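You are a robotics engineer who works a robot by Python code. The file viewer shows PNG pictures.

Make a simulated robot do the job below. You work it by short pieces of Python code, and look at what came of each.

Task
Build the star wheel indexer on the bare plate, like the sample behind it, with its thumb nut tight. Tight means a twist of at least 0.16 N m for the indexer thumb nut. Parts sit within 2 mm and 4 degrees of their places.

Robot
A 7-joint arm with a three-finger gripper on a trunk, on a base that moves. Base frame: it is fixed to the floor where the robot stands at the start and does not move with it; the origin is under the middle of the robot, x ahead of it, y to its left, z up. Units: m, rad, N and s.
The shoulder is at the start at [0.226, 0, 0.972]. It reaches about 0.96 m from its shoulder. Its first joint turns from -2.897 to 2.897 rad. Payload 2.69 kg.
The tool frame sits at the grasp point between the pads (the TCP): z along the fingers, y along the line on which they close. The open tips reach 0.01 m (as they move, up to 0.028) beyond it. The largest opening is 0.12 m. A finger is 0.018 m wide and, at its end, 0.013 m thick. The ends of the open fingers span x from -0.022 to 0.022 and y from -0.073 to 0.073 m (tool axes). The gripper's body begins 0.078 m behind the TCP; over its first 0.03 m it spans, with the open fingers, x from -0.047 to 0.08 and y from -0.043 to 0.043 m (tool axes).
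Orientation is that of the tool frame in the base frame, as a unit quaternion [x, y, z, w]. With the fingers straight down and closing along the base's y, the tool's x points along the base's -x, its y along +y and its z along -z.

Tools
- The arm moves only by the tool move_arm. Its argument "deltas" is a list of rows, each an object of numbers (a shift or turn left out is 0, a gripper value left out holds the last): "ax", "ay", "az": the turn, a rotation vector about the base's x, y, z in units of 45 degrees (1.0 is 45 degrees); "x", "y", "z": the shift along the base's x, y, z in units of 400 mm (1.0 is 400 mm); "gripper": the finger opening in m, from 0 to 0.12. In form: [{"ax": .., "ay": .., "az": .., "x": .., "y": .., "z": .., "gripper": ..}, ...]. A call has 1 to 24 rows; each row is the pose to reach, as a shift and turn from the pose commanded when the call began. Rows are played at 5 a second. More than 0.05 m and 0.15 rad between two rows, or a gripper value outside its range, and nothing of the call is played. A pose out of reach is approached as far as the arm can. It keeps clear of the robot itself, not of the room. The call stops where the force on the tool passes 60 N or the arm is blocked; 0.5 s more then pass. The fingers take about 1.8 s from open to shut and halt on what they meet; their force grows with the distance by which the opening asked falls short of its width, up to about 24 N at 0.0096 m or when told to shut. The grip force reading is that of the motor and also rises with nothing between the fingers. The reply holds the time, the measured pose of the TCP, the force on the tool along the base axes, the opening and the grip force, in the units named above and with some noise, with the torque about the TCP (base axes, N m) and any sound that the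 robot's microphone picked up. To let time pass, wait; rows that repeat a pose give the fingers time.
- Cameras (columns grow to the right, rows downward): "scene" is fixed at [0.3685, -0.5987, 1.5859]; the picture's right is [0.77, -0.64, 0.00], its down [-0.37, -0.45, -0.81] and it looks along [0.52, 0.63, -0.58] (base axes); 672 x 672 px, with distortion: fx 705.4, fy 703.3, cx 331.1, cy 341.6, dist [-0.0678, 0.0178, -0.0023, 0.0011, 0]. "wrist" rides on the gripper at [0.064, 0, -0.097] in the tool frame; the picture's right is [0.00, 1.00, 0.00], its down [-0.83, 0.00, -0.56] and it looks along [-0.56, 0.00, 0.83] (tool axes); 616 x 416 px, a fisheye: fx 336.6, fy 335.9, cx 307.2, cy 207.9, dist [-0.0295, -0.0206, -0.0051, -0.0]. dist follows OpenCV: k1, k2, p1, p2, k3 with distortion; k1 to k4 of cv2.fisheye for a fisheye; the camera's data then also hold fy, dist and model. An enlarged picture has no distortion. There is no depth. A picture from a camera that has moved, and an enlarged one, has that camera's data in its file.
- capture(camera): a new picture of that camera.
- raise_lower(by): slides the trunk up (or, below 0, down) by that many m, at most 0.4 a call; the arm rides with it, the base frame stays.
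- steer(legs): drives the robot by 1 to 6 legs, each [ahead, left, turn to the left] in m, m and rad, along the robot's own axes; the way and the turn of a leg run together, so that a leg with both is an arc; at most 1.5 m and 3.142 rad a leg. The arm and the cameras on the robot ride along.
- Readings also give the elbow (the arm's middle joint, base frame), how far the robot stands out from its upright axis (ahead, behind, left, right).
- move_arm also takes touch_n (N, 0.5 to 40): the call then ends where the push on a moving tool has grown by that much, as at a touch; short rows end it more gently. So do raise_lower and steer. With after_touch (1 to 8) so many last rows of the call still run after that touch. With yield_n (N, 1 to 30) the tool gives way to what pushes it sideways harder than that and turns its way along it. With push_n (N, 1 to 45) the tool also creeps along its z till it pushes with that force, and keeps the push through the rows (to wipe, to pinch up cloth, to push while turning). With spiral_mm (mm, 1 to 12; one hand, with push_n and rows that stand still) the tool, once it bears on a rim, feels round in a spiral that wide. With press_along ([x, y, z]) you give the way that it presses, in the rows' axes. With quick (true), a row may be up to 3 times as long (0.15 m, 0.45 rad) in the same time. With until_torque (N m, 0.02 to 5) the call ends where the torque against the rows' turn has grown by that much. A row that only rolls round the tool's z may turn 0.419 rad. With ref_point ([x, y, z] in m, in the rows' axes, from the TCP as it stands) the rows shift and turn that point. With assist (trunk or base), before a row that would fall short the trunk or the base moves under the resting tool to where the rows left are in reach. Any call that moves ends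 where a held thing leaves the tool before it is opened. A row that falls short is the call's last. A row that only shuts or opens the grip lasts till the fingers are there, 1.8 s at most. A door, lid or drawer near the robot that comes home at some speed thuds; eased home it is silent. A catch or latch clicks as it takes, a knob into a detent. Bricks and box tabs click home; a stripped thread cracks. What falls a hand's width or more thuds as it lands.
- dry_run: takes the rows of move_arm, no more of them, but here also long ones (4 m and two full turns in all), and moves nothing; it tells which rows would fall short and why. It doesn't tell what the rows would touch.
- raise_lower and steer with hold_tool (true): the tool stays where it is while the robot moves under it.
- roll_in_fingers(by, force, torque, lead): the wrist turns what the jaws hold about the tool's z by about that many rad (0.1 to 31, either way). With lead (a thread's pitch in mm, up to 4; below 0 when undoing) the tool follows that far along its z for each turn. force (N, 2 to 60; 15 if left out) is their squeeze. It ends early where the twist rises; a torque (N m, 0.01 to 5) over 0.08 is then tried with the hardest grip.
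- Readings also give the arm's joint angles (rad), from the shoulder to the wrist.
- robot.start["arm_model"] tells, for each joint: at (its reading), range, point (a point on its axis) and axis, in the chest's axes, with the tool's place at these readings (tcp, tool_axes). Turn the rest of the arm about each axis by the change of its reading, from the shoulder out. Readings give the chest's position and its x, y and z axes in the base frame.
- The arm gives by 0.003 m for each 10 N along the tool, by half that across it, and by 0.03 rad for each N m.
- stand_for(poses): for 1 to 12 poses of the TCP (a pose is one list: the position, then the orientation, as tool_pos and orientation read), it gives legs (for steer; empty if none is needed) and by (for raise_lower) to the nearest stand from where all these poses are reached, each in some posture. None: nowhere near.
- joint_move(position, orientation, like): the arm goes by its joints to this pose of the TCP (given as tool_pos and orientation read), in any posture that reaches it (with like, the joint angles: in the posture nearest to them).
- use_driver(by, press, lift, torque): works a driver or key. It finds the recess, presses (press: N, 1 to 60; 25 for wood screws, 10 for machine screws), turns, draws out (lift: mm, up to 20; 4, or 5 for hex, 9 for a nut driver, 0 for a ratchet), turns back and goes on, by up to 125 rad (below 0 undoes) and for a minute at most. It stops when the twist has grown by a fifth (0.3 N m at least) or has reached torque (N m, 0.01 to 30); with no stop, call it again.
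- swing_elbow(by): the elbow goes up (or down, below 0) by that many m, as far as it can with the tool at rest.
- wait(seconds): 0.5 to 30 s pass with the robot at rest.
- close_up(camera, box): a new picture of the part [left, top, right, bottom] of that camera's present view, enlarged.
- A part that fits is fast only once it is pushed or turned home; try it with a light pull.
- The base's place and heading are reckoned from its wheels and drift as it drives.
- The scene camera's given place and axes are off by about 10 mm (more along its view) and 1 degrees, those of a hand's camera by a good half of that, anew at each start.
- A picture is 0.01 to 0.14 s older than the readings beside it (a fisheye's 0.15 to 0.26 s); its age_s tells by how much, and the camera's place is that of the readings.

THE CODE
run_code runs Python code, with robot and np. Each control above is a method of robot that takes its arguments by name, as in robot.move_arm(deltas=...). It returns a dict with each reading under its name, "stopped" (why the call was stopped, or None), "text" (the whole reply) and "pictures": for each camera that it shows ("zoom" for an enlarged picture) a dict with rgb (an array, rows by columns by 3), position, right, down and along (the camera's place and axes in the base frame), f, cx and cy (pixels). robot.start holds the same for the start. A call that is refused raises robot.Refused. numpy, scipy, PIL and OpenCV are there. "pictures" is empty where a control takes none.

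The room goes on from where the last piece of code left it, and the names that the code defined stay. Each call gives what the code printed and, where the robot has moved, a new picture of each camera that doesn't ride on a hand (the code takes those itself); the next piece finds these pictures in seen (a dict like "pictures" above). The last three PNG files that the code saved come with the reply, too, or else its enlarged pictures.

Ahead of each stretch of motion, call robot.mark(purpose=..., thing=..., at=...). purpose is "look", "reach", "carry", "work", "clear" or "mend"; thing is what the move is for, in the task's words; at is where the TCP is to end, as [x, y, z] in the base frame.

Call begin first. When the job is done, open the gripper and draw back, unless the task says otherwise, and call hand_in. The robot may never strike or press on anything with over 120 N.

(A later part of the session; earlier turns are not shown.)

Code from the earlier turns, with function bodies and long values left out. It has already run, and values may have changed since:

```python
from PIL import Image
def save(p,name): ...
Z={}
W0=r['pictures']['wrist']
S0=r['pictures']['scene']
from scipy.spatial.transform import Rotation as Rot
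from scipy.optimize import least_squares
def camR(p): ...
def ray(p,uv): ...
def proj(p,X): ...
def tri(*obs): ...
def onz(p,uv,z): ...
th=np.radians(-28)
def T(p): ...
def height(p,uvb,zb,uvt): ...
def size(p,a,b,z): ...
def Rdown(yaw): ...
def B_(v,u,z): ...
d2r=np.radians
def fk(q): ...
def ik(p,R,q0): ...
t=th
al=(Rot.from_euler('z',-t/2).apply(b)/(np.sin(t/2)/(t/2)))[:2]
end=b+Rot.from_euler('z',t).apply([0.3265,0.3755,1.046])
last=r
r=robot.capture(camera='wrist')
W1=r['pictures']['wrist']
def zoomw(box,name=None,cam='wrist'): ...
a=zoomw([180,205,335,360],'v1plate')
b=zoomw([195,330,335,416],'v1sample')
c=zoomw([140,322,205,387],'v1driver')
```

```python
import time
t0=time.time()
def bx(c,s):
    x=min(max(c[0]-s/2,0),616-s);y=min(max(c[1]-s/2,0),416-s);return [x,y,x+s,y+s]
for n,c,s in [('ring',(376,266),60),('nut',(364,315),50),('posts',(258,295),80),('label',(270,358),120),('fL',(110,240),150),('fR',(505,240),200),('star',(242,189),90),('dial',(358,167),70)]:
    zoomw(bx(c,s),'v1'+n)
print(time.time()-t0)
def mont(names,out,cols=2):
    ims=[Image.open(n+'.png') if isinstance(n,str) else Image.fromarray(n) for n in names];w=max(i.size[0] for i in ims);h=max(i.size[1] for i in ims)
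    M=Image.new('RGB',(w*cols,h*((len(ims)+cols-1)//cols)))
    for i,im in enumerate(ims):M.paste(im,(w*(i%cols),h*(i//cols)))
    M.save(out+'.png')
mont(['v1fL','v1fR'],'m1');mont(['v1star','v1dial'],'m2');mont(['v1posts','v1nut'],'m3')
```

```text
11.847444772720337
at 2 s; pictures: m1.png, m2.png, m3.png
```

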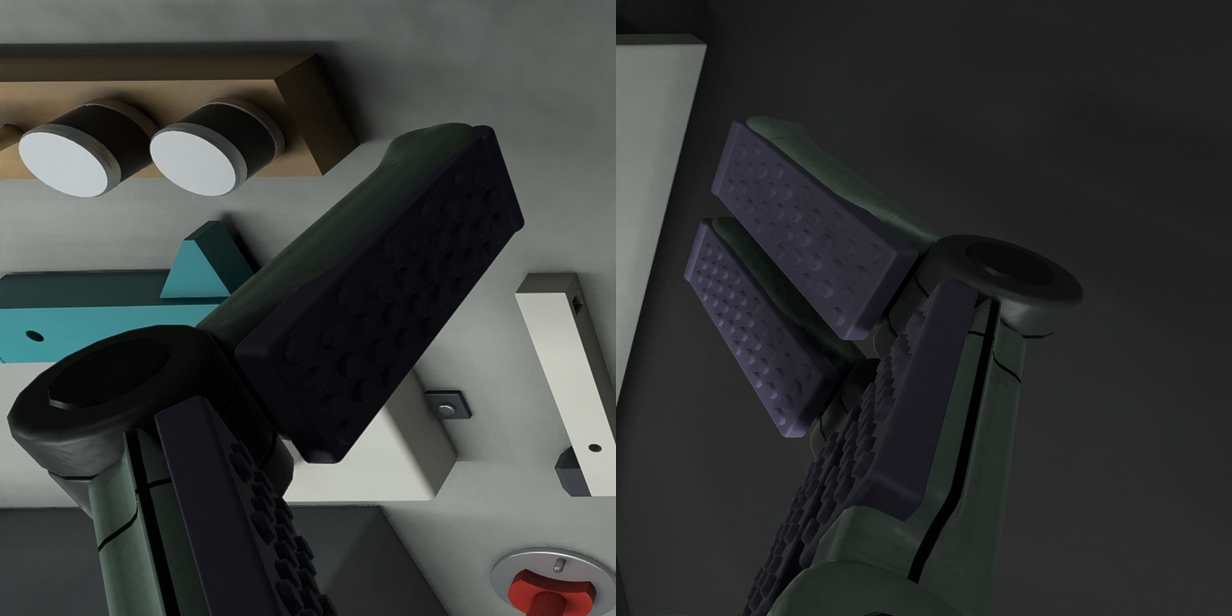

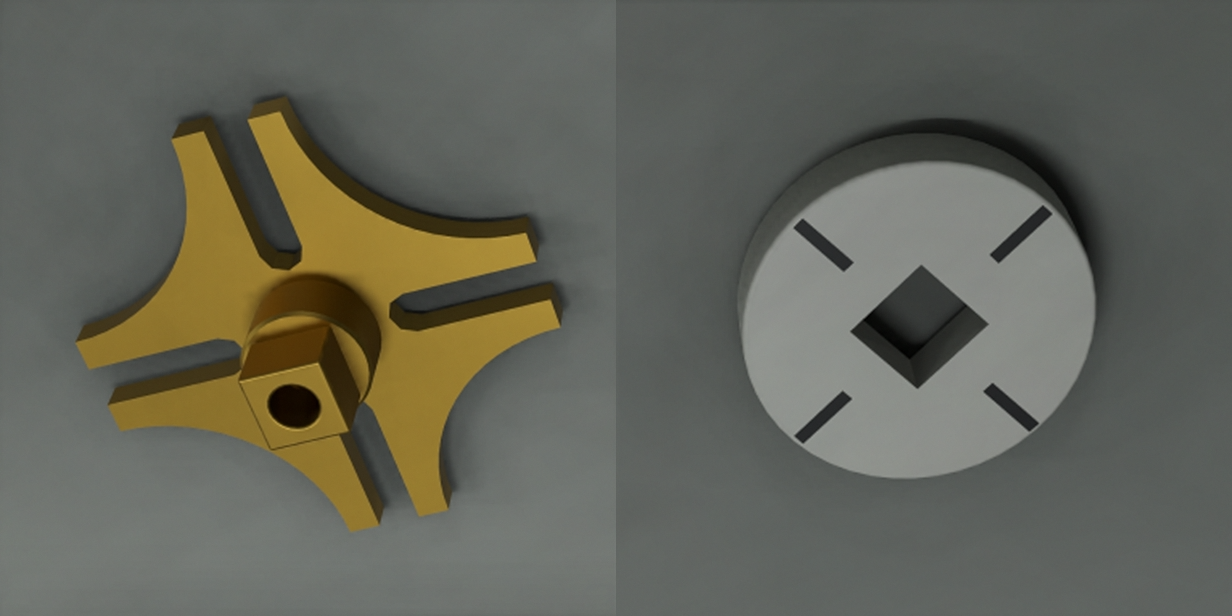

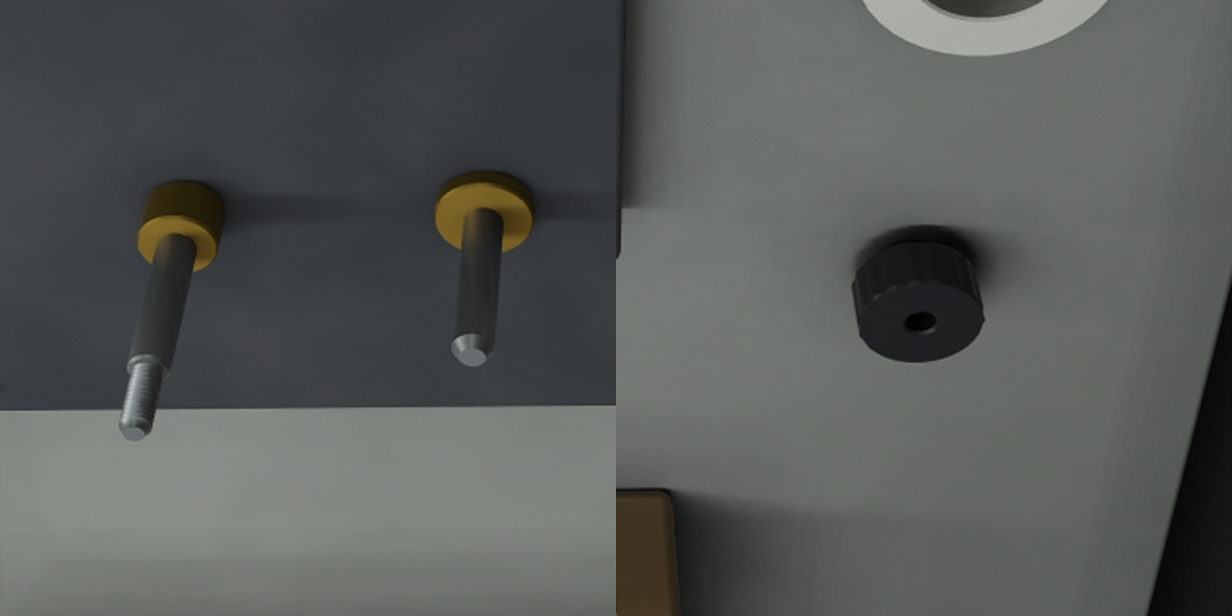

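```python
cmd={'p':np.array(last['tool_pos']),'R':Rot.from_quat(last['orientation']),'g':0.12}
def rows_for(wps,speed=0.035,rspeed=0.11,nmin=2,smooth=True,n=None):
    """wps: list of (p,R,g); None holds. Smooth path through them, eased."""
    from scipy.interpolate import PchipInterpolator
    ps=[cmd['p']];rs=[np.zeros(3)];gs=[cmd['g']]
    for p,R,g in wps:
        ps.append(ps[-1] if p is None else np.array(p,float)); rs.append(rs[-1] if R is None else (R*cmd['R'].inv()).as_rotvec()); gs.append(gs[-1] if g is None else g)
    Y=np.c_[np.array(ps)-cmd['p'],np.array(rs),gs]
    dl=[max(np.linalg.norm(d[:3])/speed,np.linalg.norm(d[3:6])/rspeed,abs(d[6])/0.013,0.3) for d in np.diff(Y,axis=0)]
    s=np.r_[0,np.cumsum(dl)]; F=PchipInterpolator(s,Y)
    N=n or int(min(24,max(nmin,np.ceil(s[-1]+1.5))))
    while True:
        w=np.minimum(np.minimum(np.arange(N)+0.7,N-np.arange(N)-0.5)/2.0,1) if smooth else np.ones(N)
        Q=F(np.cumsum(w)/w.sum()*s[-1]); D=np.diff(np.vstack([Y[0],Q]),axis=0)
        if np.linalg.norm(D[:,:3],axis=1).max()<0.0495 and np.linalg.norm(D[:,3:6],axis=1).max()<0.148: break
        N+=1
        if N>24: raise ValueError('too long')
    rows=[dict(x=float(q[0]/.4),y=float(q[1]/.4),z=float(q[2]/.4),ax=float(q[3]/(np.pi/4)),ay=float(q[4]/(np.pi/4)),az=float(q[5]/(np.pi/4)),gripper=float(np.clip(q[6],0,0.12))) for q in Q]
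    return rows,(ps[-1],Rot.from_rotvec(rs[-1])*cmd['R'],gs[-1])
def yaw_of(R):
    y=R.as_matrix()[:,1]; return np.degrees(np.arctan2(-y[0],y[1])-th)
def show(r):
    R=Rot.from_quat(r['orientation'])
    print('t',r['clock'],'stop',r['stopped'],'T',T(np.array(r['tool_pos'])),'yaw %.2f'%yaw_of(R),'zaxis',T(R.as_matrix()[:,2]),'F',r['force'],'M',r['moment'],'w',r['gripper_width'],r['grip_force'])
    print('   q',r['joint angles'],'elbow',T(np.array(r['elbow'])),'cmd',T(cmd['p']),'base',r['robot x, y, heading'])
    known=('clock','tool_pos','orientation','force:','moment:','gripper_width','grip_force','joint','elbow','trunk','robot x','stands','chest')
    for l in r['text'].split('\n'):
        if not l.startswith(known): print('   >',l)
def go(wps,speed=0.035,rspeed=0.11,n=None,smooth=True,nmin=2,**kw):
    global last
    rows,e=rows_for(wps,speed,rspeed,n=n,smooth=smooth,nmin=nmin)
    r=robot.move_arm(deltas=rows,**kw); last=r
    cmd['p'],cmd['R'],cmd['g']=e
    if r['stopped']: cmd['p']=np.array(r['tool_pos']); cmd['R']=Rot.from_quat(r['orientation'])
    show(r); return r
def RY(deg): return Rdown(th+d2r(deg))
def mark(purpose,thing,p): robot.mark(purpose=purpose,thing=thing,at=[float(x) for x in p])
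rows,e=rows_for([(B_(0.82,0.46,0.99),RY(0),0.08),(B_(1.065,0.32,0.93),RY(0),0.05),(B_(1.065,0.32,0.85),None,None)])
print(len(rows),robot.dry_run(deltas=rows)['text'])
print('driver',T(onz(Z['v1driver'],(298,398),0.836)),'p1',T(onz(Z['v1posts'],(472,357),0.849)),'dial',T(onz(Z['v1dial'],(303,327),0.811)))
print('wall',T(onz(Z['v1driver'],(300,432),0.80)),'box',T(onz(Z['v1driver'],(112,431),0.80)),T(onz(Z['v1driver'],(0,255),0.80)))
```

```text
22 every row is in reach
driver [1.0835 0.3145 0.836 ] p1 [0.8295 0.5663 0.849 ] dial [0.6456 0.6626 0.811 ]
wall [1.1772 0.2746 0.8   ] box [1.176  0.2112 0.8   ] [1.0689 0.2119 0.8   ]
at 2 s; pictures: scene
```

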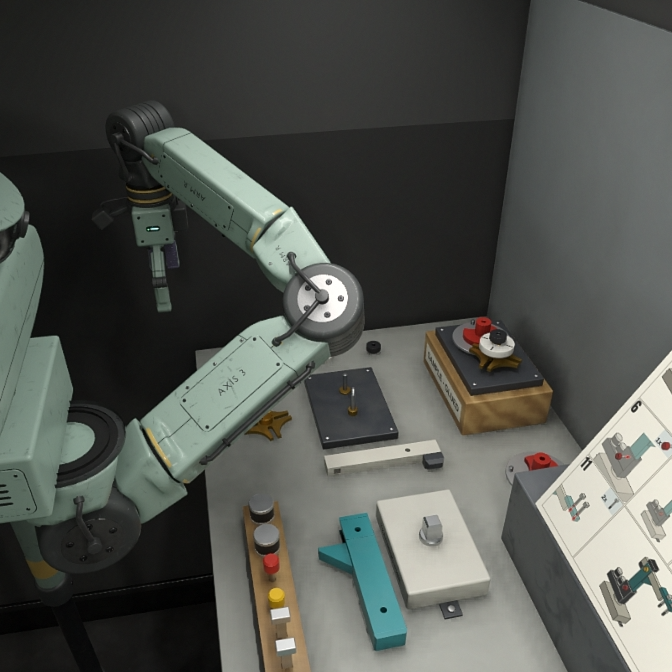

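```python
mark('reach','red drive wheel of the indexer',B_(1.08,0.315,0.845))
r=go([(B_(0.83,0.45,0.985),RY(0),0.08)])
r=robot.capture(camera='wrist'); W2=r['pictures']['wrist']; save(W2,'w2.png'); R2=last
```

```text
t 5.3 stop None T [0.8323 0.4514 0.9848] yaw -0.35 zaxis [-0.0015 -0.0024 -1.    ] F [-0.3, 0.1, -0.3] M [0.01, 0.0, 0.03] w 0.0809 0.0
   q [0.419, 1.881, -1.176, 1.744, -1.176, 1.885, -1.698] elbow [0.7572 0.1207 1.0938] cmd [0.83  0.45  0.985] base [0.2904, 0.11, -0.504]
at 5 s; pictures: scene, w2.png
```

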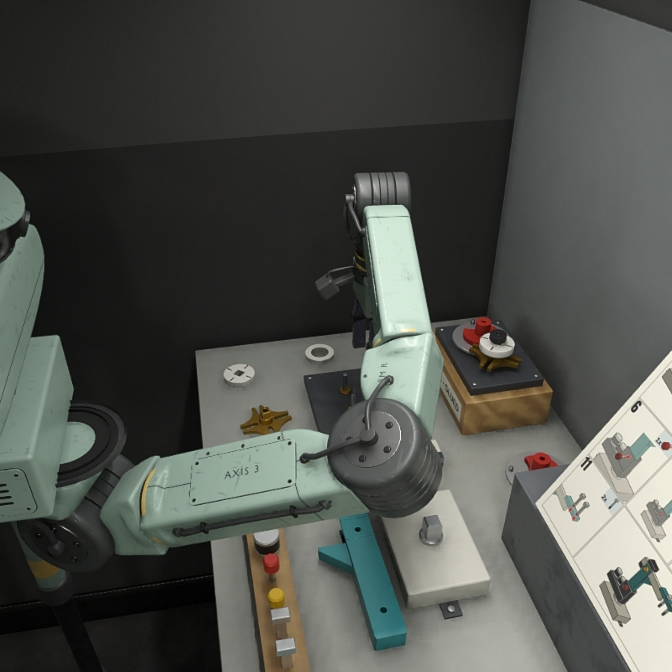

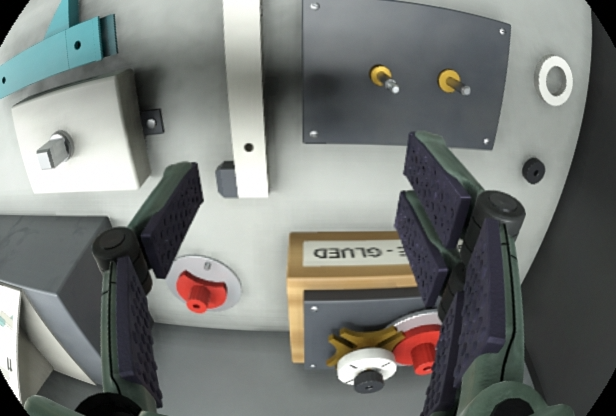

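```python
for n,c,s in [('ring',(554,80),70),('nut',(533,170),50),('posts',(420,80),115),('plate',(405,110),220),('sample',(365,315),170),('fL',(150,225),150),('fR',(455,220),190),('driver',(202,285),80)]:
    zoomw(bx(c,s),'v2'+n)
mont(['v2posts','v2nut','v2driver','v2sample'],'m1');mont(['v2fL','v2fR'],'m2');mont(['v2plate','v1label','v2ring','v1ring'],'m3')
print(last['text']); print({k:v for k,v in W2.items() if k!='rgb'})
def tool_from_cam(p):
    Rct=np.array([[0,1,0],[-0.8315,0,-0.5556],[-0.5556,0,0.8315]]).T
    R=camR(p)@Rct.T; return np.array(p['position'])-R@[0.064,0,-0.097],Rot.from_matrix(R)
for w in (W0,W1,W2):
    a,b=tool_from_cam(w); print(a,b.as_quat())
```

```text
clock: 5.3
tool_pos: [0.9468, 0.0078, 0.9848]
orientation: [0.245, 0.97, -0.001, -0.001]
force: [-0.3, 0.1, -0.3]
moment: [0.01, 0.0, 0.03]
gripper_width: 0.0809
grip_force: 0.0
joint angles: [0.419, 1.881, -1.176, 1.744, -1.176, 1.885, -1.698]
elbow: [0.7252, -0.2489, 1.0938]
joints allow a turn about the tool's z of: [4.712, -1.222]
trunk travel left (down, up): [-0.549, 0.064]
robot x, y, heading: [0.2904, 0.11, -0.504]
stands out: [0.669, 0.306, 0.306, 0.306]
chest position: [0.4036, 0.0493, 0.9723]
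chest axes: [[0.8766, -0.4813, 0.0001], [0.4813, 0.8766, 0.0], [0.0, 0.0, 1.0]]
{'position': array([0.8898, 0.0382, 1.081 ]), 'right': array([ 0.4721,  0.8816, -0.001 ]), 'down': array([ 0.7331, -0.3919,  0.5559]), 'along': array([ 0.4897, -0.2631, -0.8312]), 'f': 336.6, 'cx': 307.2, 'cy': 207.9, 'fy': 335.9, 'dist': array([-0.0295, -0.0206, -0.0051, -0.    ]), 'model': 'fisheye', 'age_s': 0.239}
[0.3271 0.3747 1.0453] [-0.0031  1.      0.0005 -0.    ]
[0.762  0.2818 1.0449] [ 0.2459  0.9693 -0.0001  0.    ]
[0.9462 0.0079 0.984 ] [ 0.2433  0.9699 -0.0005  0.0001]
at 5 s; pictures: m1.png, m2.png, m3.png
```

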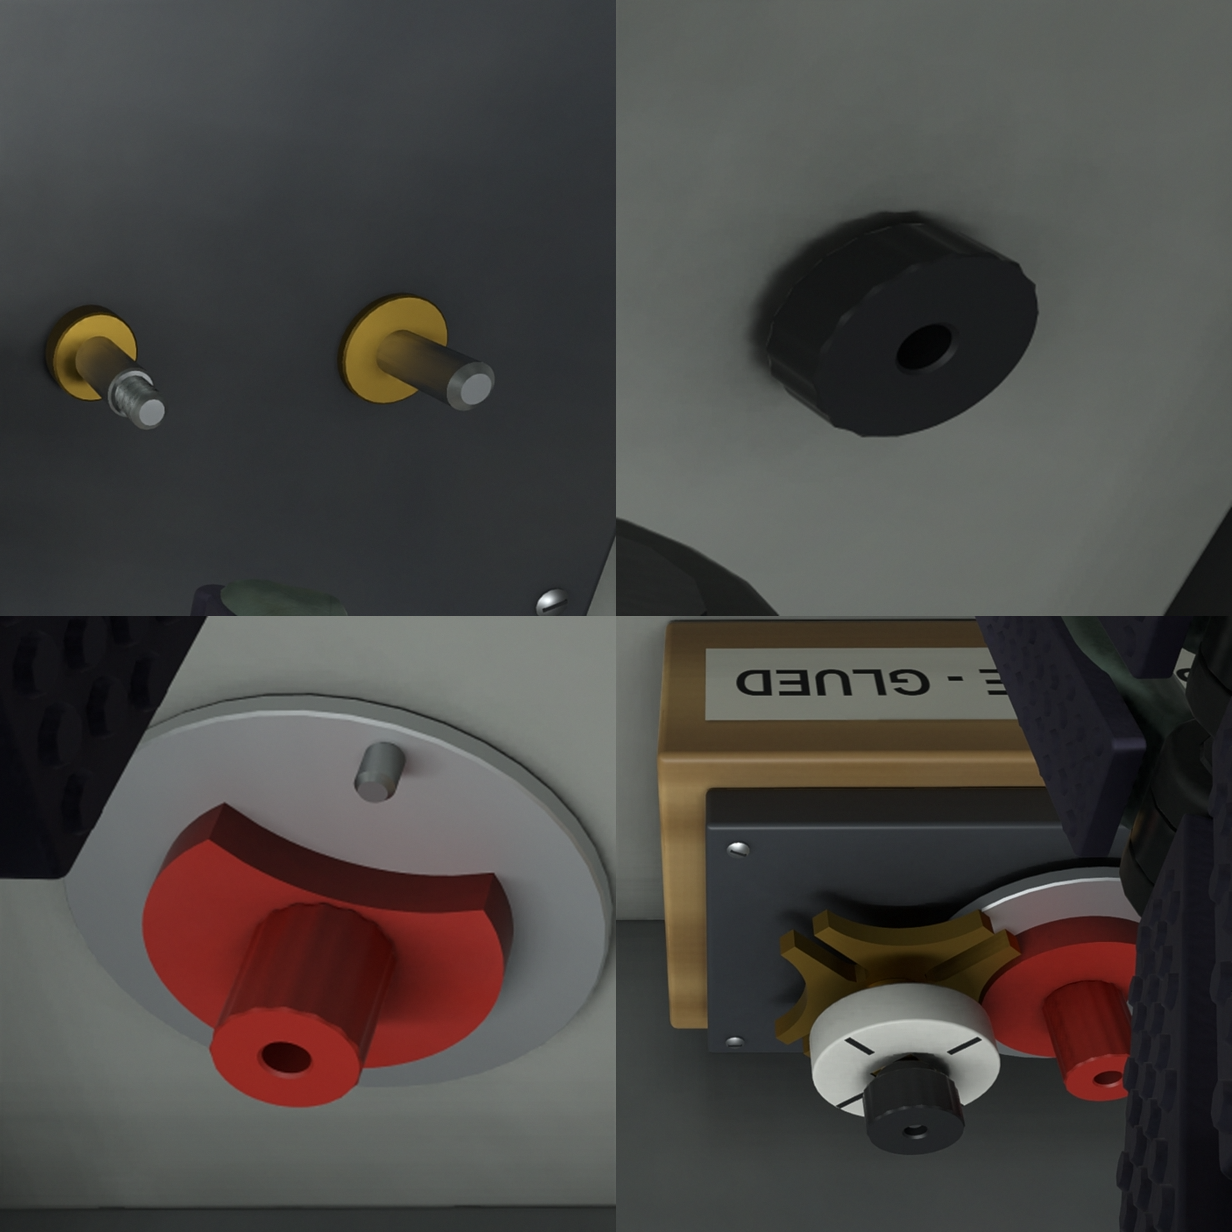

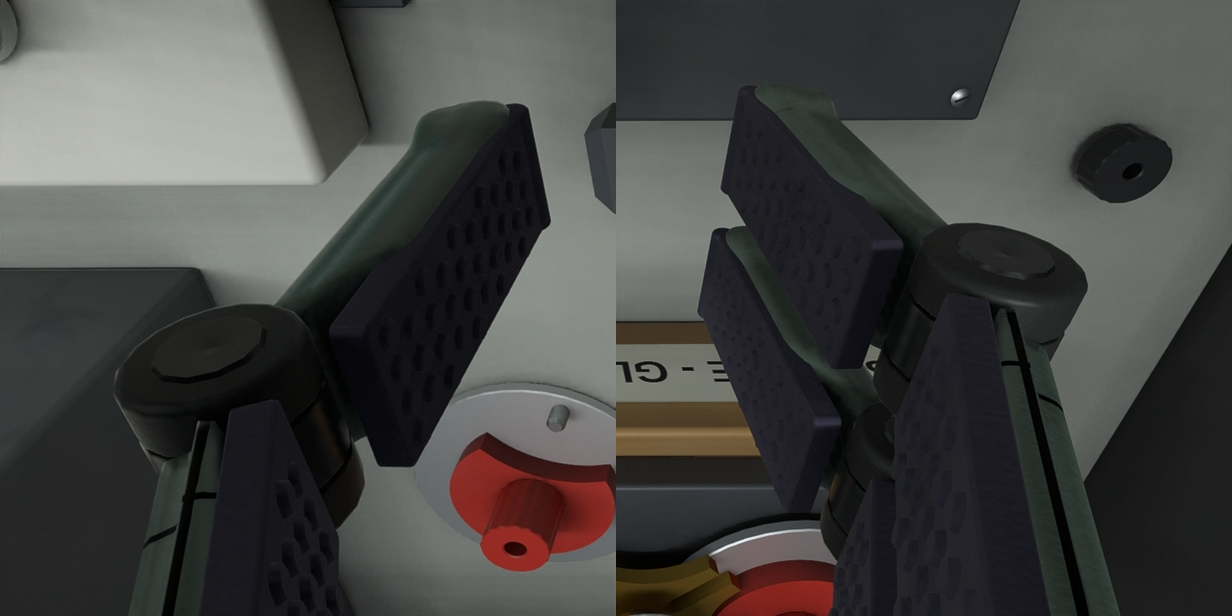

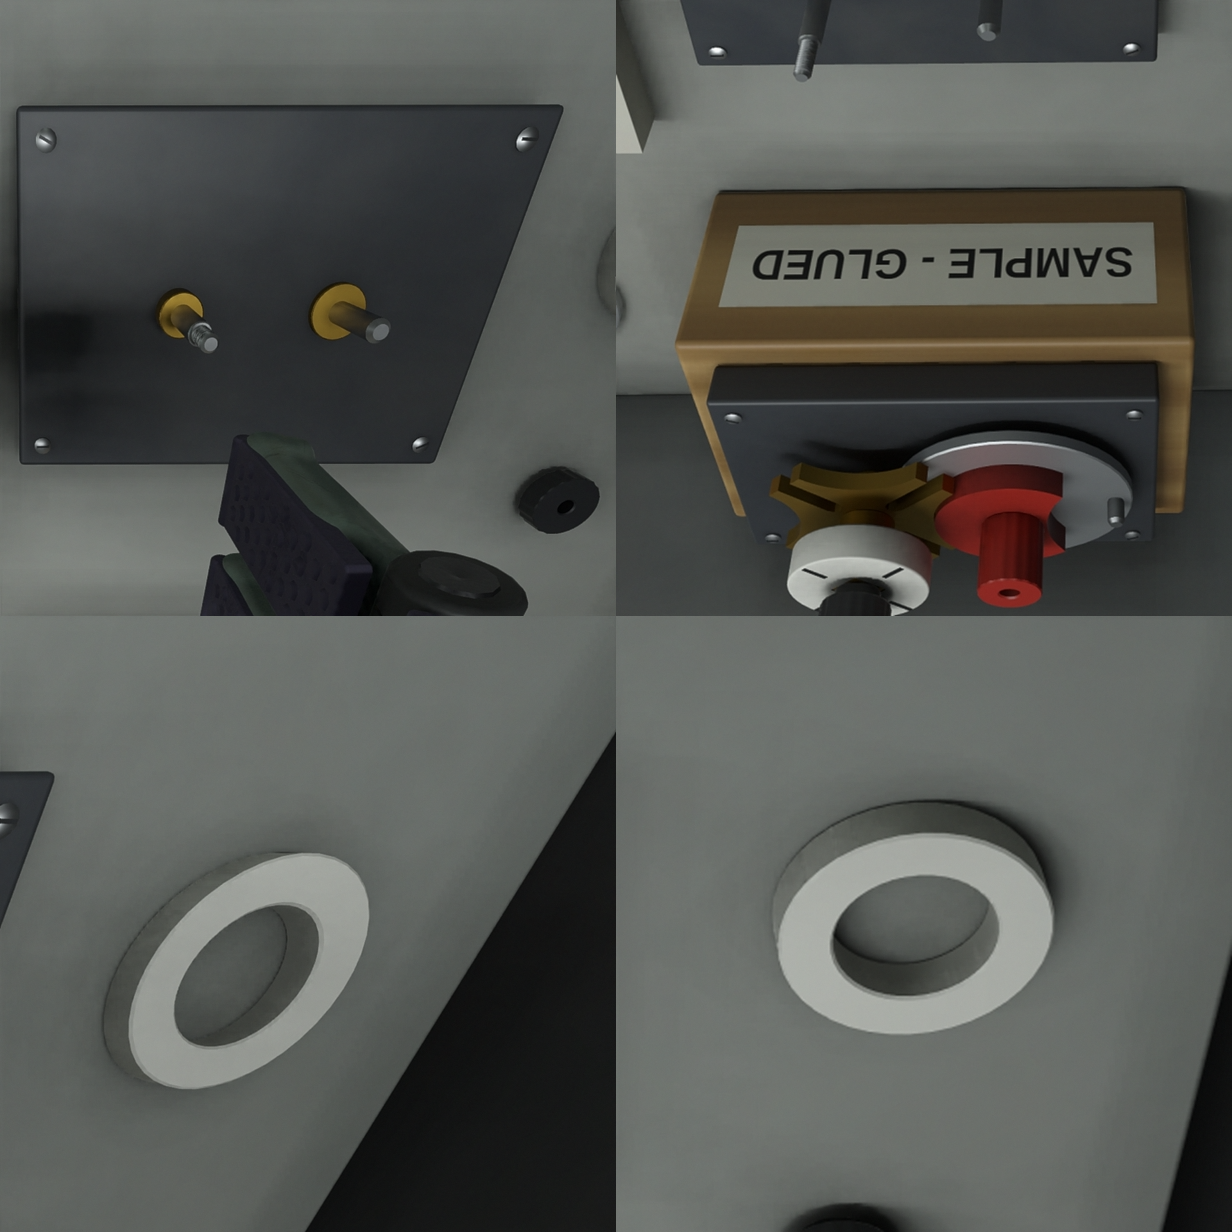

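```python
def fkb(r):
    p,R,_=fk(np.array(r['joint angles'])); A=np.array(r['chest axes']).T
    return np.array(r['chest position'])+A@p,Rot.from_matrix(A@R)
R1=dict(R2);R1.update({'tool_pos':[0.76,0.2815,1.0463],'orientation':[0.247,0.969,0,0],'joint angles':[-0.278,1.967,-1.014,1.827,-1.005,1.953,-0.812],'chest position':[0.4033,0.0492,0.9719],'chest axes':[[0.8768,-0.4809,-0.0003],[0.4809,0.8768,-0.0002],[0.0004,0,1.0]]})
for rr,w in ((robot.start,W0),(R1,W1),(R2,W2)):
    a,b=fkb(rr);c,d=tool_from_cam(w);e=Rot.from_quat(rr['orientation'])
    print('fk',T(a),round(yaw_of(b),2),T(b.as_matrix()[:,2]),'\n cam',T(c),round(yaw_of(d),2),T(d.as_matrix()[:,2]),'\n read',T(np.array(rr['tool_pos'])),round(yaw_of(e),2),T(e.as_matrix()[:,2]))
O={ 'p1':[('v1posts',(472.5,357)),('v2posts',(475.5,388.5))],
'p2':[('v1posts',(134,433.5)),('v2posts',(151,412))],
'c1':[('v1posts',(483.5,217.5)),('v2posts',(395.5,350))],
'c2':[('v1posts',(177.5,245)),('v2posts',(96,357))],
'nut':[('v1nut',(304,322.5)),('v2nut',(311.5,348.5))],
'drv':[('v1driver',(298,398)),('v2driver',(285.5,443))],
'pin':[('v1driver',(349,239.5)),('v2driver',(372.5,175.5))],
'dA':[('v1driver',(255,264)),('v2driver',(211,228))],
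'dB':[('v1driver',(424,297)),('v2driver',(484.5,294))],
'lab1':[('v1label',(123,225.5)),('v2sample',(89.5,32.5))],
'lab2':[('v1label',(103,306.5)),('v2sample',(89,103.5))],
'snut':[('v1sample',(263,548.5)),('v2sample',(299,515))],
'ring':[('v1ring',(299.5,321)),('v2ring',(246.5,360))],
'sNR':[('v1plate',(109,180)),('v2plate',(45.5,140))],'sNL':[('v1plate',(543,176)),('v2plate',(527,140))],'sFR':[('v1plate',(159,371)),('v2plate',(42.5,445))],'sFL':[('v1plate',(541,368)),('v2plate',(421,444))]}
for k,o in O.items():
    X,e=tri(*[(Z[a],b) for a,b in o]); print(k,T(X),round(e,4))
# fingers in tool frame (nominal mount)
def tool_ray(p,uv):
    o,d=ray(p,uv);a,R=tool_from_cam(p);return R.inv().apply(o-a),R.inv().apply(d)
for n,y,uvs in [('v1fL',-.06,[(493,127),(525,226),(270,352),(336,464)]),('v1fR',.06,[(116,121),(95,191),(87,220),(68,277)]),('v2fL',-.0404,[(527,105),(551,224),(363,328),(412,466)]),('v2fR',.0404,[(123,86),(104,190),(97,229),(82,314),(255,243),(199,420),(167,513)])]:
    for uv in uvs:
        o,d=tool_ray(Z[n],uv);print(n,uv,o+d*(y-o[1])/d[1])
```

```text
fk [0.1114 0.4836 1.0454] 28.16 [-0.0009 -0.0002 -1.    ] 
 cam [0.1129 0.4844 1.0453] 28.35 [-0.0005  0.0009 -1.    ] 
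 read [0.112  0.4848 1.046 ] 27.89 [-0.0008 -0.0027 -1.    ]
fk [0.5379 0.6054 1.0446] -0.59 [-0.0012  0.0001 -1.    ] 
 cam [0.5405 0.6065 1.0449] -0.47 [ 0.0001 -0.0002 -1.    ] 
 read [0.5389 0.6053 1.0463] -0.6 [ 0.  0. -1.]
fk [0.8312 0.4501 0.9835] -0.34 [-0.0024 -0.0007 -1.    ] 
 cam [0.8318 0.4512 0.984 ] -0.17 [ 0.0004 -0.001  -1.    ] 
 read [0.8323 0.4514 0.9848] -0.35 [-0.0015 -0.0024 -1.    ]
p1 [0.8157 0.5673 0.8596] 0.0009
p2 [0.8155 0.5076 0.8767] 0.0009
c1 [0.8158 0.5671 0.8253] 0.0007
c2 [0.8156 0.5075 0.8323] 0.0008
nut [0.8988 0.6926 0.8213] 0.0008
drv [1.0611 0.3245 0.847 ] 0.0008
pin [1.0236 0.3393 0.8217] 0.0008
dA [1.0352 0.3094 0.8224] 0.0006
dB [1.0512 0.3546 0.8231] 0.0009
lab1 [0.9794 0.4477 0.8253] 0.001
lab2 [0.9793 0.448  0.8609] 0.0011
snut [1.0554 0.5075 0.9484] 0.0007
ring [0.796  0.6981 0.8147] 0.001
sNR [0.763  0.4576 0.8231] 0.0006
sNL [0.7635 0.6169 0.8215] 0.0006
sFR [0.8678 0.4577 0.8242] 0.0008
sFL [0.8685 0.6168 0.8227] 0.0009
v1fL (493, 127) [ 0.0109 -0.06    0.0004]
v1fL (525, 226) [-0.0063 -0.06   -0.0001]
v1fL (270, 352) [ 0.0119 -0.06   -0.0454]
v1fL (336, 464) [-0.0039 -0.06   -0.0459]
v1fR (116, 121) [0.019  0.06   0.0087]
v1fR (95, 191) [0.001  0.06   0.0083]
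v1fR (87, 220) [-0.0072  0.06    0.0078]
v1fR (68, 277) [-0.0263  0.06    0.0082]
v2fL (527, 105) [ 0.0122 -0.0404  0.0107]
v2fL (551, 224) [-0.0049 -0.0404  0.0104]
v2fL (363, 328) [ 0.0142 -0.0404 -0.0351]
v2fL (412, 466) [-0.0017 -0.0404 -0.0353]
v2fR (123, 86) [0.0189 0.0404 0.0248]
v2fR (104, 190) [-0.0005  0.0404  0.0247]
v2fR (97, 229) [-0.0086  0.0404  0.0246]
v2fR (82, 314) [-0.028   0.0404  0.0242]
v2fR (255, 243) [ 0.0207  0.0404 -0.0274]
v2fR (199, 420) [-0.0055  0.0404 -0.0276]
v2fR (167, 513) [-0.0241  0.0404 -0.0271]
at 5 s; pictures: none, as the robot has not moved
```

```python
Rct0=np.array([[0,1,0],[-0.8315,0,-0.5556],[-0.5556,0,0.8315]]).T; u_,s_,vt_=np.linalg.svd(Rct0);Rct0=u_@vt_; tc0=np.array([0.064,0,-0.097])
READ={'v1':R1,'v2':R2}; CAM={'v1':W1,'v2':W2}
import re
def vname(n): return re.match(r'v\d+',n).group(0)
def nxy(p,uv): return (np.array(uv,float)-[p['cx'],p['cy']])/p['f']
def tool_nom(v):
    ks=list(READ); ch=np.mean([READ[k]['chest position'] for k in ks],0); ax=np.mean([READ[k]['chest axes'] for k in ks],0)
    def f(k):
        r=dict(READ[k]); c=np.array(r['chest position']); 
        if np.abs(c-ch).max()<0.0015: r['chest position']=ch; r['chest axes']=ax
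        return fkb(r)
    off=np.mean([np.array(READ[k]['tool_pos'])-f(k)[0] for k in ks],0)
    p,R=f(v); return p+off,R
FO=[('v1fL',-1,0,1,(493,127)),('v1fL',-1,0,-1,(525,226)),('v1fR',1,1,1,(116,121)),('v1fR',1,1,-1,(95,191)),('v1fR',1,-1,1,(87,220)),('v1fR',1,-1,-1,(68,277)),
('v2fL',-1,0,1,(527,105)),('v2fL',-1,0,-1,(551,224)),('v2fR',1,1,1,(123,86)),('v2fR',1,1,-1,(104,190)),('v2fR',1,-1,1,(97,229)),('v2fR',1,-1,-1,(82,314))]
VERT=[('p1','c1'),('p2','c2'),('lab1','lab2')]; LEVEL=[['sNR','sNL','sFR','sFL'],['dA','dB']]
CAL={}
def BA(verbose=True):
    vs=list(READ); nom={v:tool_nom(v) for v in vs}; ks=list(O); fv=sorted({vname(f[0]) for f in FO})
    X0=[CAL['X'][k] if k in CAL.get('X',{}) else tri(*[(Z[a],b) for a,b in O[k]])[0] for k in ks]
    x0=np.r_[np.zeros(7),np.zeros(6*len(vs)),np.ravel(X0),0.009,0.013,np.ravel([[0.02,0] for v in fv])]
    def unpack(x):
        Rc=Rct0@Rot.from_rotvec(x[:3]).as_matrix();tc=tc0+x[3:6];i=7;tp={}
        for v in vs: tp[v]=(nom[v][0]+x[i:i+3],(Rot.from_rotvec(x[i+3:i+6])*nom[v][1]).as_matrix());i+=6
        X={k:x[i+3*j:i+3*j+3] for j,k in enumerate(ks)};i+=3*len(ks)
        return Rc,tc,1+x[6],tp,X,x[i],x[i+1],{v:x[i+2+2*j:i+4+2*j] for j,v in enumerate(fv)}
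    def res(x,det=False):
        Rc,tc,fs,tp,X,a,b,F=unpack(x);r=[x[:3]/0.01,x[3:6]/0.005,[x[6]/0.003]];D=[]
        r.append((x[7:7+6*len(vs)].reshape(-1,6)/[.0005,.0005,.0005,.0012,.0012,.0015]).ravel())
        for k in ks:
            for n,uv in O[k]:
                p,R=tp[vname(n)];c=Rc.T@(R.T@(X[k]-p)-tc);e=(fs*c[:2]/c[2]-nxy(Z[n],uv))*Z[n]['f'];r.append(e/1.0);D.append((k,n,e))
        for n,sy,sb,sa,uv in FO:
            v=vname(n);c=Rc.T@(np.array([sb*b+sa*a,sy*(READ[v]['gripper_width']+F[v][1])/2,F[v][0]])-tc);e=(fs*c[:2]/c[2]-nxy(Z[n],uv))*Z[n]['f'];r.append(e/2);D.append(('f',n,e))
        for v in fv:r.append([F[v][1]/0.0007])
        r.append([(F['v1'][0]-0.010)/0.0007,(b-0.013)/0.0003,(a-0.009)/0.0005])
        for i,j in VERT:r.append((X[i]-X[j])[:2]/0.0001)
        for L in LEVEL:
            z=np.array([X[k][2] for k in L]);r.append((z-z.mean())/0.0002)
        return D if det else np.concatenate(r)
    s=least_squares(res,x0,x_scale=1e-3,loss='soft_l1',f_scale=2);Rc,tc,fs,tp,X,a,b,F=unpack(s.x)
    CAL.update(Rc=Rc,tc=tc,fs=fs,tp=tp,X=X,F=F)
    if verbose:
        sd=np.sqrt(np.diag(np.linalg.inv(s.jac.T@s.jac)))
        print('cost',round(s.cost,1),'dR deg',np.degrees(s.x[:3]),'+-',np.degrees(sd[:3]),'dt',s.x[3:6],'+-',sd[3:6],'fs',fs,'a,b',a,b,F)
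        for j,v in enumerate(vs):print(v,'pose corr mm/mrad',(s.x[7+6*j:13+6*j]*1e3).round(1))
        for k in ks:print(k,T(X[k]),end='; ')
        print('\nbig:',[(k,n,e.round(1)) for k,n,e in res(s.x,True) if np.abs(e).max()>2])
BA()
def cal(p,v):
    q=dict(p);tp,R=CAL['tp'][v] if v in CAL['tp'] else (tool_nom(v)[0],tool_nom(v)[1].as_matrix())
    Rw=R@CAL['Rc'];q.update(position=tp+R@CAL['tc'],right=Rw[:,0],down=Rw[:,1],along=Rw[:,2],f=p['f']*CAL['fs'])
    if 'fy' in q:q['fy']=p['fy']*CAL['fs']
    return q
def cz(n): return cal(Z[n],vname(n))
```

```text
cost 108.8 dR deg [ 0.2498  0.1011 -0.0807] +- [0.1444 0.1376 0.0968] dt [-0.0037  0.0021  0.0116] +- [0.0018 0.0004 0.0028] fs 1.0011316996198245 a,b 0.008572972504623218 0.012296286197012219 {'v1': array([0.0099, 0.0316]), 'v2': array([ 0.0228, -0.0044])}
v1 pose corr mm/mrad [-0.2 -0.1  0.   0.3 -0.2 -0.9]
v2 pose corr mm/mrad [ 0.2  0.1 -0.  -0.1  0.1  0.2]
p1 [0.8185 0.5694 0.8467]; p2 [0.8185 0.5095 0.8634]; c1 [0.8185 0.5694 0.8121]; c2 [0.8184 0.5094 0.8187]; nut [0.9016 0.695  0.8082]; drv [1.0677 0.324  0.8302]; pin [1.0293 0.3391 0.8051]; dA [1.0408 0.3092 0.806 ]; dB [1.0575 0.3545 0.8061]; lab1 [0.9832 0.4492 0.8105]; lab2 [0.9832 0.4492 0.8464]; snut [1.0577 0.509  0.9353]; ring [0.7985 0.7007 0.8022]; sNR [0.7653 0.4592 0.8094]; sNL [0.7657 0.6192 0.8093]; sFR [0.8713 0.4591 0.8094]; sFL [0.8713 0.6191 0.8094]; 
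big: [('f', 'v1fR', array([ 0.9, -2.6])), ('f', 'v1fR', array([-2.1, -0.1]))]
at 5 s; pictures: none, as the robot has not moved
```

```python
R1['gripper_width']=0.1201; BA()
X=CAL['X']
def ang(a): a=T(a); return np.degrees(np.arctan2(a[1],a[0]))
print('pin angle',ang(X['pin']-X['drv']),ang(X['dB']-X['dA'])+90,'posts',ang(X['p1']-X['p2']))
```

```text
cost 7.9 dR deg [ 0.2403  0.0961 -0.0715] +- [0.1437 0.1372 0.096 ] dt [0.0001 0.0023 0.0054] +- [0.0005 0.0004 0.0009] fs 1.0012117614738856 a,b 0.009090642554607595 0.01296259695408081 {'v1': array([ 0.0099, -0.    ]), 'v2': array([0.0234, 0.0002])}
v1 pose corr mm/mrad [-0.2 -0.1  0.   0.3 -0.2 -0.9]
v2 pose corr mm/mrad [ 0.2  0.1 -0.  -0.1  0.1  0.2]
p1 [0.8147 0.5695 0.8529]; p2 [0.8147 0.5096 0.8696]; c1 [0.8147 0.5695 0.8183]; c2 [0.8147 0.5096 0.8248]; nut [0.8979 0.6951 0.8144]; drv [1.064  0.3241 0.8364]; pin [1.0256 0.3392 0.8113]; dA [1.037  0.3093 0.8122]; dB [1.0537 0.3546 0.8123]; lab1 [0.9795 0.4493 0.8167]; lab2 [0.9795 0.4493 0.8526]; snut [1.054  0.5091 0.9415]; ring [0.7948 0.7008 0.8084]; sNR [0.7616 0.4593 0.8156]; sNL [0.762  0.6194 0.8155]; sFR [0.8676 0.4592 0.8156]; sFL [0.8676 0.6192 0.8156]; 
big: [('f', 'v1fR', array([ 1.5, -2.4]))]
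pin angle 158.46433698158737 159.73077291745236 posts 89.95669636832167
at 5 s; pictures: none, as the robot has not moved
```

```python
def view(v,name=None):
    w=robot.capture(camera='wrist')['pictures']['wrist'];READ[v]=last;CAM[v]=w;save(w,'w.png')
    p,R=tool_nom(v);print(v,'tool est',T(p),'yaw %.2f'%yaw_of(R),T(R.as_matrix()[:,2]));return w
def zat(v,n,X,s):
    c=proj(cal(CAM[v],v),X)[0];return zoomw(bx(c,s),v+n)
r=go([(B_(1.02,0.34,0.945),None,0.055),(B_(1.062,0.3235,0.888),RY(0),0.05)])
view('v3');zat('v3','driver',X['drv']-[0,0,0.015],260);zat('v3','knob',X['drv'],100);mont(['v3driver','v3knob'],'m1')
```

```text
t 7.7 stop None T [1.0626 0.3241 0.8857] yaw -0.02 zaxis [-0.0019 -0.0005 -1.    ] F [0.0, 0.1, -0.1] M [0.0, -0.01, 0.03] w 0.052 0.1
   q [0.4, 1.759, -1.438, 1.093, -1.463, 1.773, -2.438] elbow [0.7702 0.1213 1.0457] cmd [1.062  0.3235 0.888 ] base [0.2904, 0.11, -0.504]
v3 tool est [1.0625 0.3236 0.8862] yaw -0.02 [ 0.001  -0.0003 -1.    ]
at 8 s; pictures: scene, v3driver.png, v3knob.png, m1.png
```

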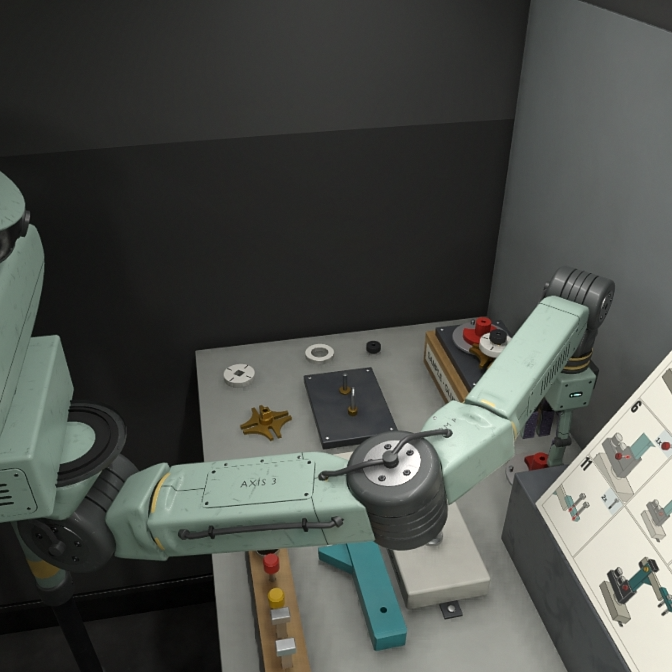

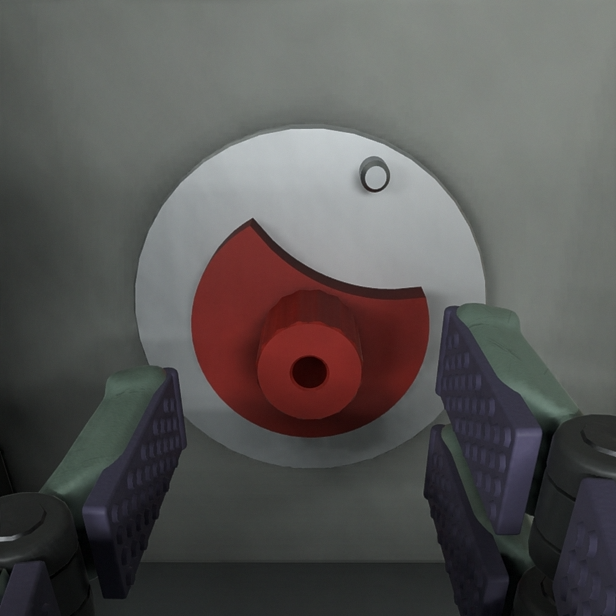

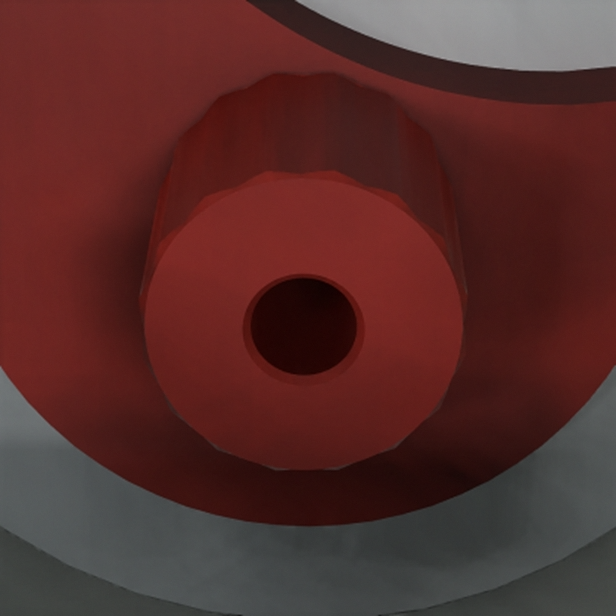

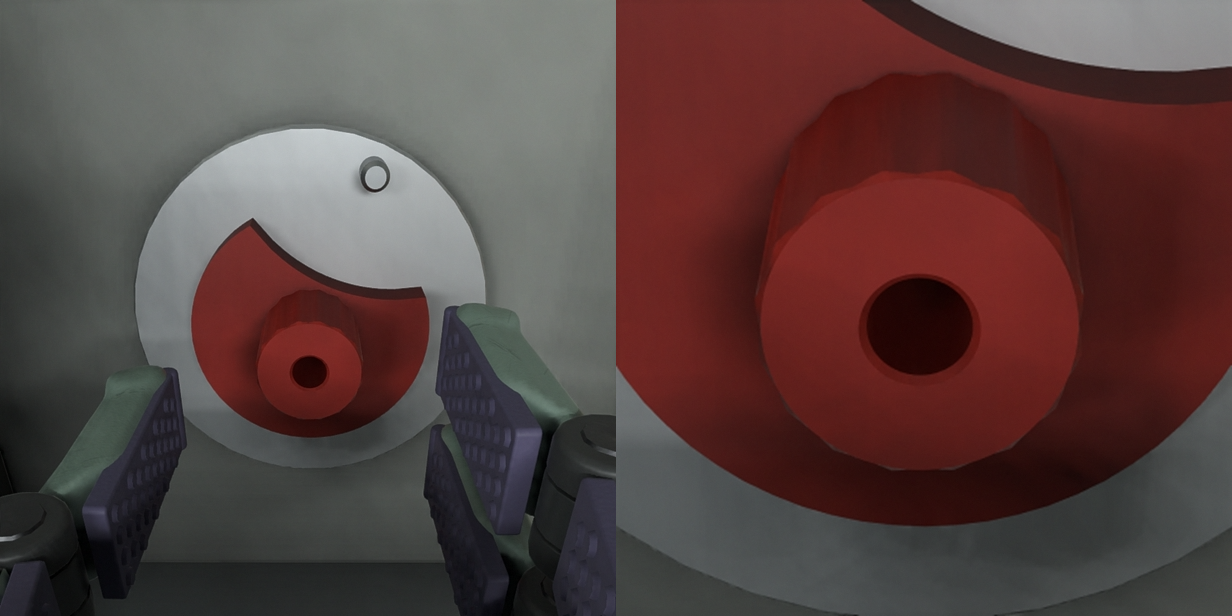

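```python
O['drv'].append(('v3knob',(303.5,330.5)));O['pin'].append(('v3driver',(375.3,177.3)));O['dA'].append(('v3driver',(250.5,224.5)));O['dB'].append(('v3driver',(425.5,298)))
FO+=[('v3driver',-1,0,1,(178,369)),('v3driver',-1,0,-1,(187,446)),('v3driver',1,1,1,(444,306)),('v3driver',1,1,-1,(435,391)),('v3driver',1,-1,1,(431,426)),('v3driver',1,-1,-1,(423.5,496))]
BA();X=CAL['X'];print('pin angle',ang(X['pin']-X['drv']),ang(X['dB']-X['dA'])+90,'posts',ang(X['p1']-X['p2']))
p=cz('v3knob');print(size(p,(144,325),(463,325),X['drv'][2]),size(p,(250,325),(357,325),X['drv'][2]))
```

```text
cost 14.2 dR deg [ 0.1786  0.114  -0.0424] +- [0.127  0.1138 0.0894] dt [0.0002 0.0022 0.0055] +- [0.0005 0.0003 0.0009] fs 1.000494407778323 a,b 0.00907342123699077 0.01300807912151688 {'v1': array([ 0.0099, -0.0001]), 'v2': array([0.0233, 0.0001]), 'v3': array([0.0275, 0.    ])}
v1 pose corr mm/mrad [-0.2 -0.1 -0.   0.5 -0.  -1.1]
v2 pose corr mm/mrad [ 0.1 -0.   0.1 -0.3 -0.1 -0.1]
v3 pose corr mm/mrad [ 0.1  0.1 -0.1  0.1 -0.1  0.3]
p1 [0.8151 0.5697 0.8528]; p2 [0.815  0.5098 0.8695]; c1 [0.8151 0.5697 0.8182]; c2 [0.815  0.5098 0.8247]; nut [0.8984 0.6954 0.8144]; drv [1.065  0.3238 0.8361]; pin [1.0257 0.3393 0.8115]; dA [1.0367 0.3093 0.8124]; dB [1.0546 0.3542 0.8121]; lab1 [0.9798 0.4493 0.8168]; lab2 [0.9798 0.4493 0.8526]; snut [1.0543 0.5091 0.9417]; ring [0.7953 0.7012 0.8083]; sNR [0.7618 0.4596 0.8154]; sNL [0.7623 0.6196 0.8154]; sFR [0.8679 0.4594 0.8155]; sFL [0.8681 0.6195 0.8154]; 
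big: [('dA', 'v2driver', array([-0.2, -2.4])), ('f', 'v1fR', array([ 1.6, -2.7]))]
pin angle 158.40456864371285 158.26944437334083 posts 89.89702471351495
0.024858399746162944 0.008338083865666788
at 8 s; pictures: none, as the robot has not moved
```

```python
def off(): return cmd['p']-tool_now()[0]
def tool_now():
    READ['v999']=last
    try: return tool_nom('v999')
    finally: del READ['v999']
tgt=X['drv'].copy();tgt[2]=0.8435
mark('reach','red drive wheel of the indexer',tgt)
r=go([(tgt+off(),None,0.038)],speed=0.015)
print(T(tool_now()[0]))
def grip(g):
    global last
    last=robot.move_arm(deltas=[dict(gripper=g)]);cmd['g']=g;show(last);return last
grip(0.0)
view('v4');zat('v4','driver',X['drv']-[0,0,0.015],300);zat('v4','knob',X['drv'],120)
```

```text
t 8.9 stop None T [1.0659 0.3238 0.8434] yaw -0.02 zaxis [-0.0019 -0.0005 -1.    ] F [-0.1, 0.0, -0.8] M [-0.01, -0.03, -0.01] w 0.0388 0.1
   q [0.412, 1.703, -1.473, 1.127, -1.492, 1.716, -2.428] elbow [0.7731 0.1175 1.0251] cmd [1.0645 0.3235 0.8454] base [0.2904, 0.11, -0.504]
[1.0652 0.3238 0.8434]
t 9.9 stop None T [1.0659 0.3239 0.8434] yaw -0.02 zaxis [ 0.0019  0.0005 -1.    ] F [0.5, 0.5, -0.1] M [-0.02, 0.03, -0.03] w 0.0258 24.0
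   q [0.412, 1.703, -1.473, 1.127, -1.494, 1.716, -2.426] elbow [0.7739 0.1179 1.0229] cmd [1.0645 0.3235 0.8454] base [0.2932, 0.1085, -0.501]
   > mean force: [-0.22, -0.1, 0.13]
v4 tool est [1.0655 0.3236 0.8434] yaw -0.11 [ 0.0004 -0.0017 -1.    ]
at 10 s; pictures: scene, w.png, v4driver.png, v4knob.png
```

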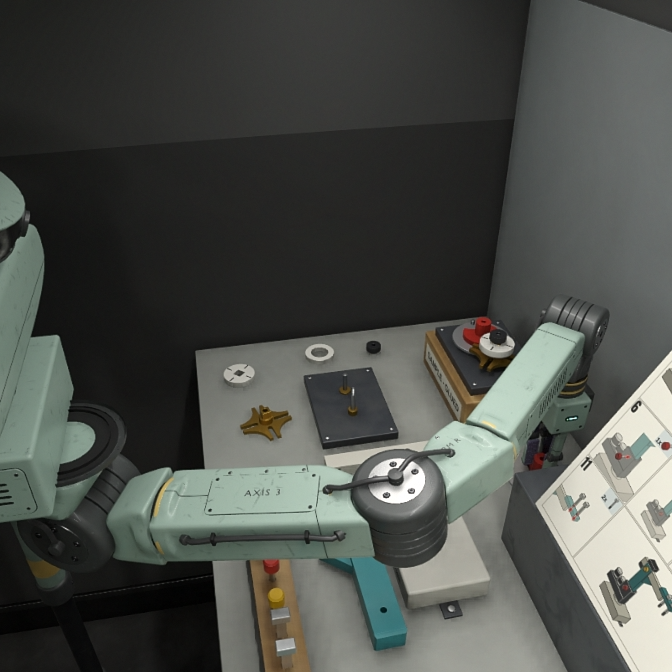

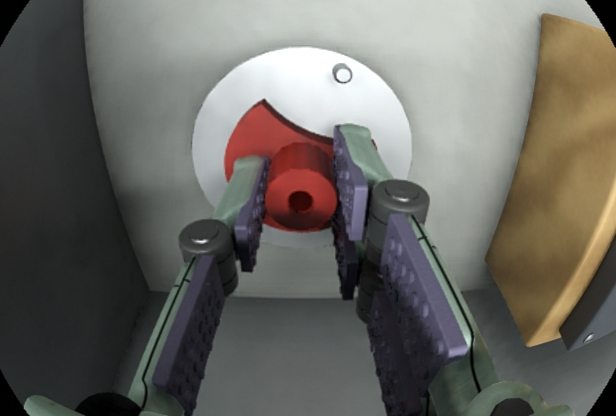

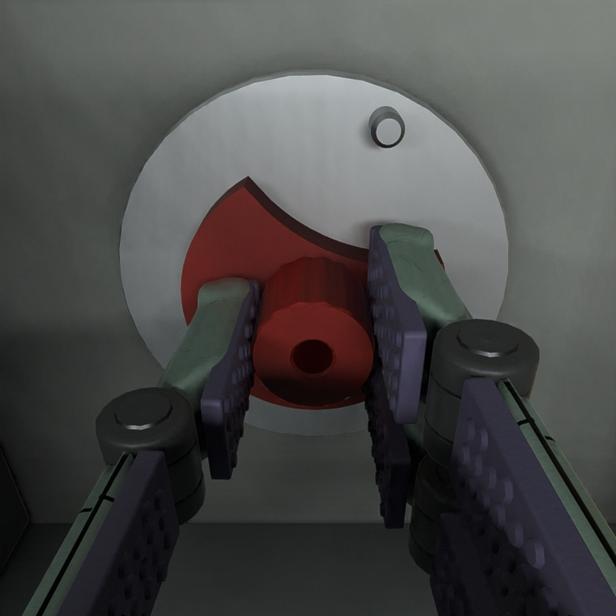

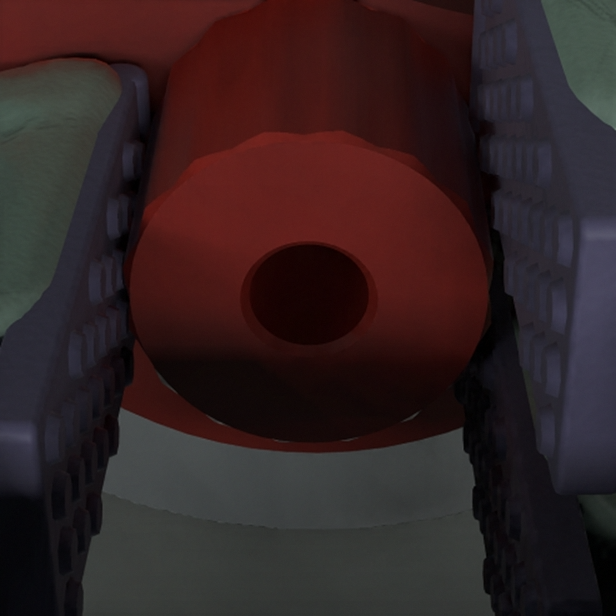

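```python
def intool(n,uv,z):
    x=nxy(Z[n],uv)/CAL['fs'];d=CAL['Rc']@np.r_[x,1];o=CAL['tc'];return o+d*(z-o[2])/d[2]
zk=0.8434-0.8361
k=intool('v4knob',(309,299),zk);pn=intool('v4driver',(388.5,132.3),0.8434-0.8115);print(k,pn,np.linalg.norm((pn-k)[:2]))
Rn=tool_now()[1];a=ang(Rn.apply(pn-k));print('pin dir',a)
yawD=yaw_of(Rn)+(89.9-a);print(yawD)
Rt=RY(yawD);tgt=X['p1']-Rt.apply([k[0],k[1],0]);tgt[2]=0.922
mark('carry','red drive wheel of the indexer',[tgt[0],tgt[1],0.862])
wps=[(B_(1.06,0.325,0.885),RY(-2),None),(B_(1.01,0.35,0.935),RY(-15),None),(B_(0.90,0.47,0.945),RY(-48),None),(tgt,Rt,None)]
print(robot.dry_run(deltas=rows_for(wps,speed=0.03)[0])['text'])
r=go(wps,speed=0.03)
view('v5');tp=tool_now()[0];zat('v5','driver',tp-[0,0,0.022],300);zat('v5','knob',tp-[0,0,zk],120)
```

```text
[0.0011 0.0002 0.0073] [0.0405 0.0158 0.0319] 0.04236586246892496
pin dir 158.36624176188784
-68.57851578793843
every row is in reach
t 11.2 stop stopped in row 5: the held thing left the tool; the commanded pose is now the measured one T [1.0157 0.3484 0.9317] yaw -13.94 zaxis [ 0.002   0.0002 -1.    ] F [-0.1, -0.4, 0.3] M [-0.01, -0.02, -0.02] w 0.0002 19.6
   q [0.445, 1.827, -1.384, 1.26, -1.379, 1.819, -2.049] elbow [0.7618 0.1096 1.0698] cmd [1.0157 0.3484 0.9317] base [0.2931, 0.1085, -0.501]
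   > stopped in row 5: the held thing left the tool; the commanded pose is now the measured one
v5 tool est [1.016  0.3485 0.9316] yaw -13.91 [ 0.0032  0.001  -1.    ]
at 11 s; pictures: scene, w.png, v5driver.png, v5knob.png
```

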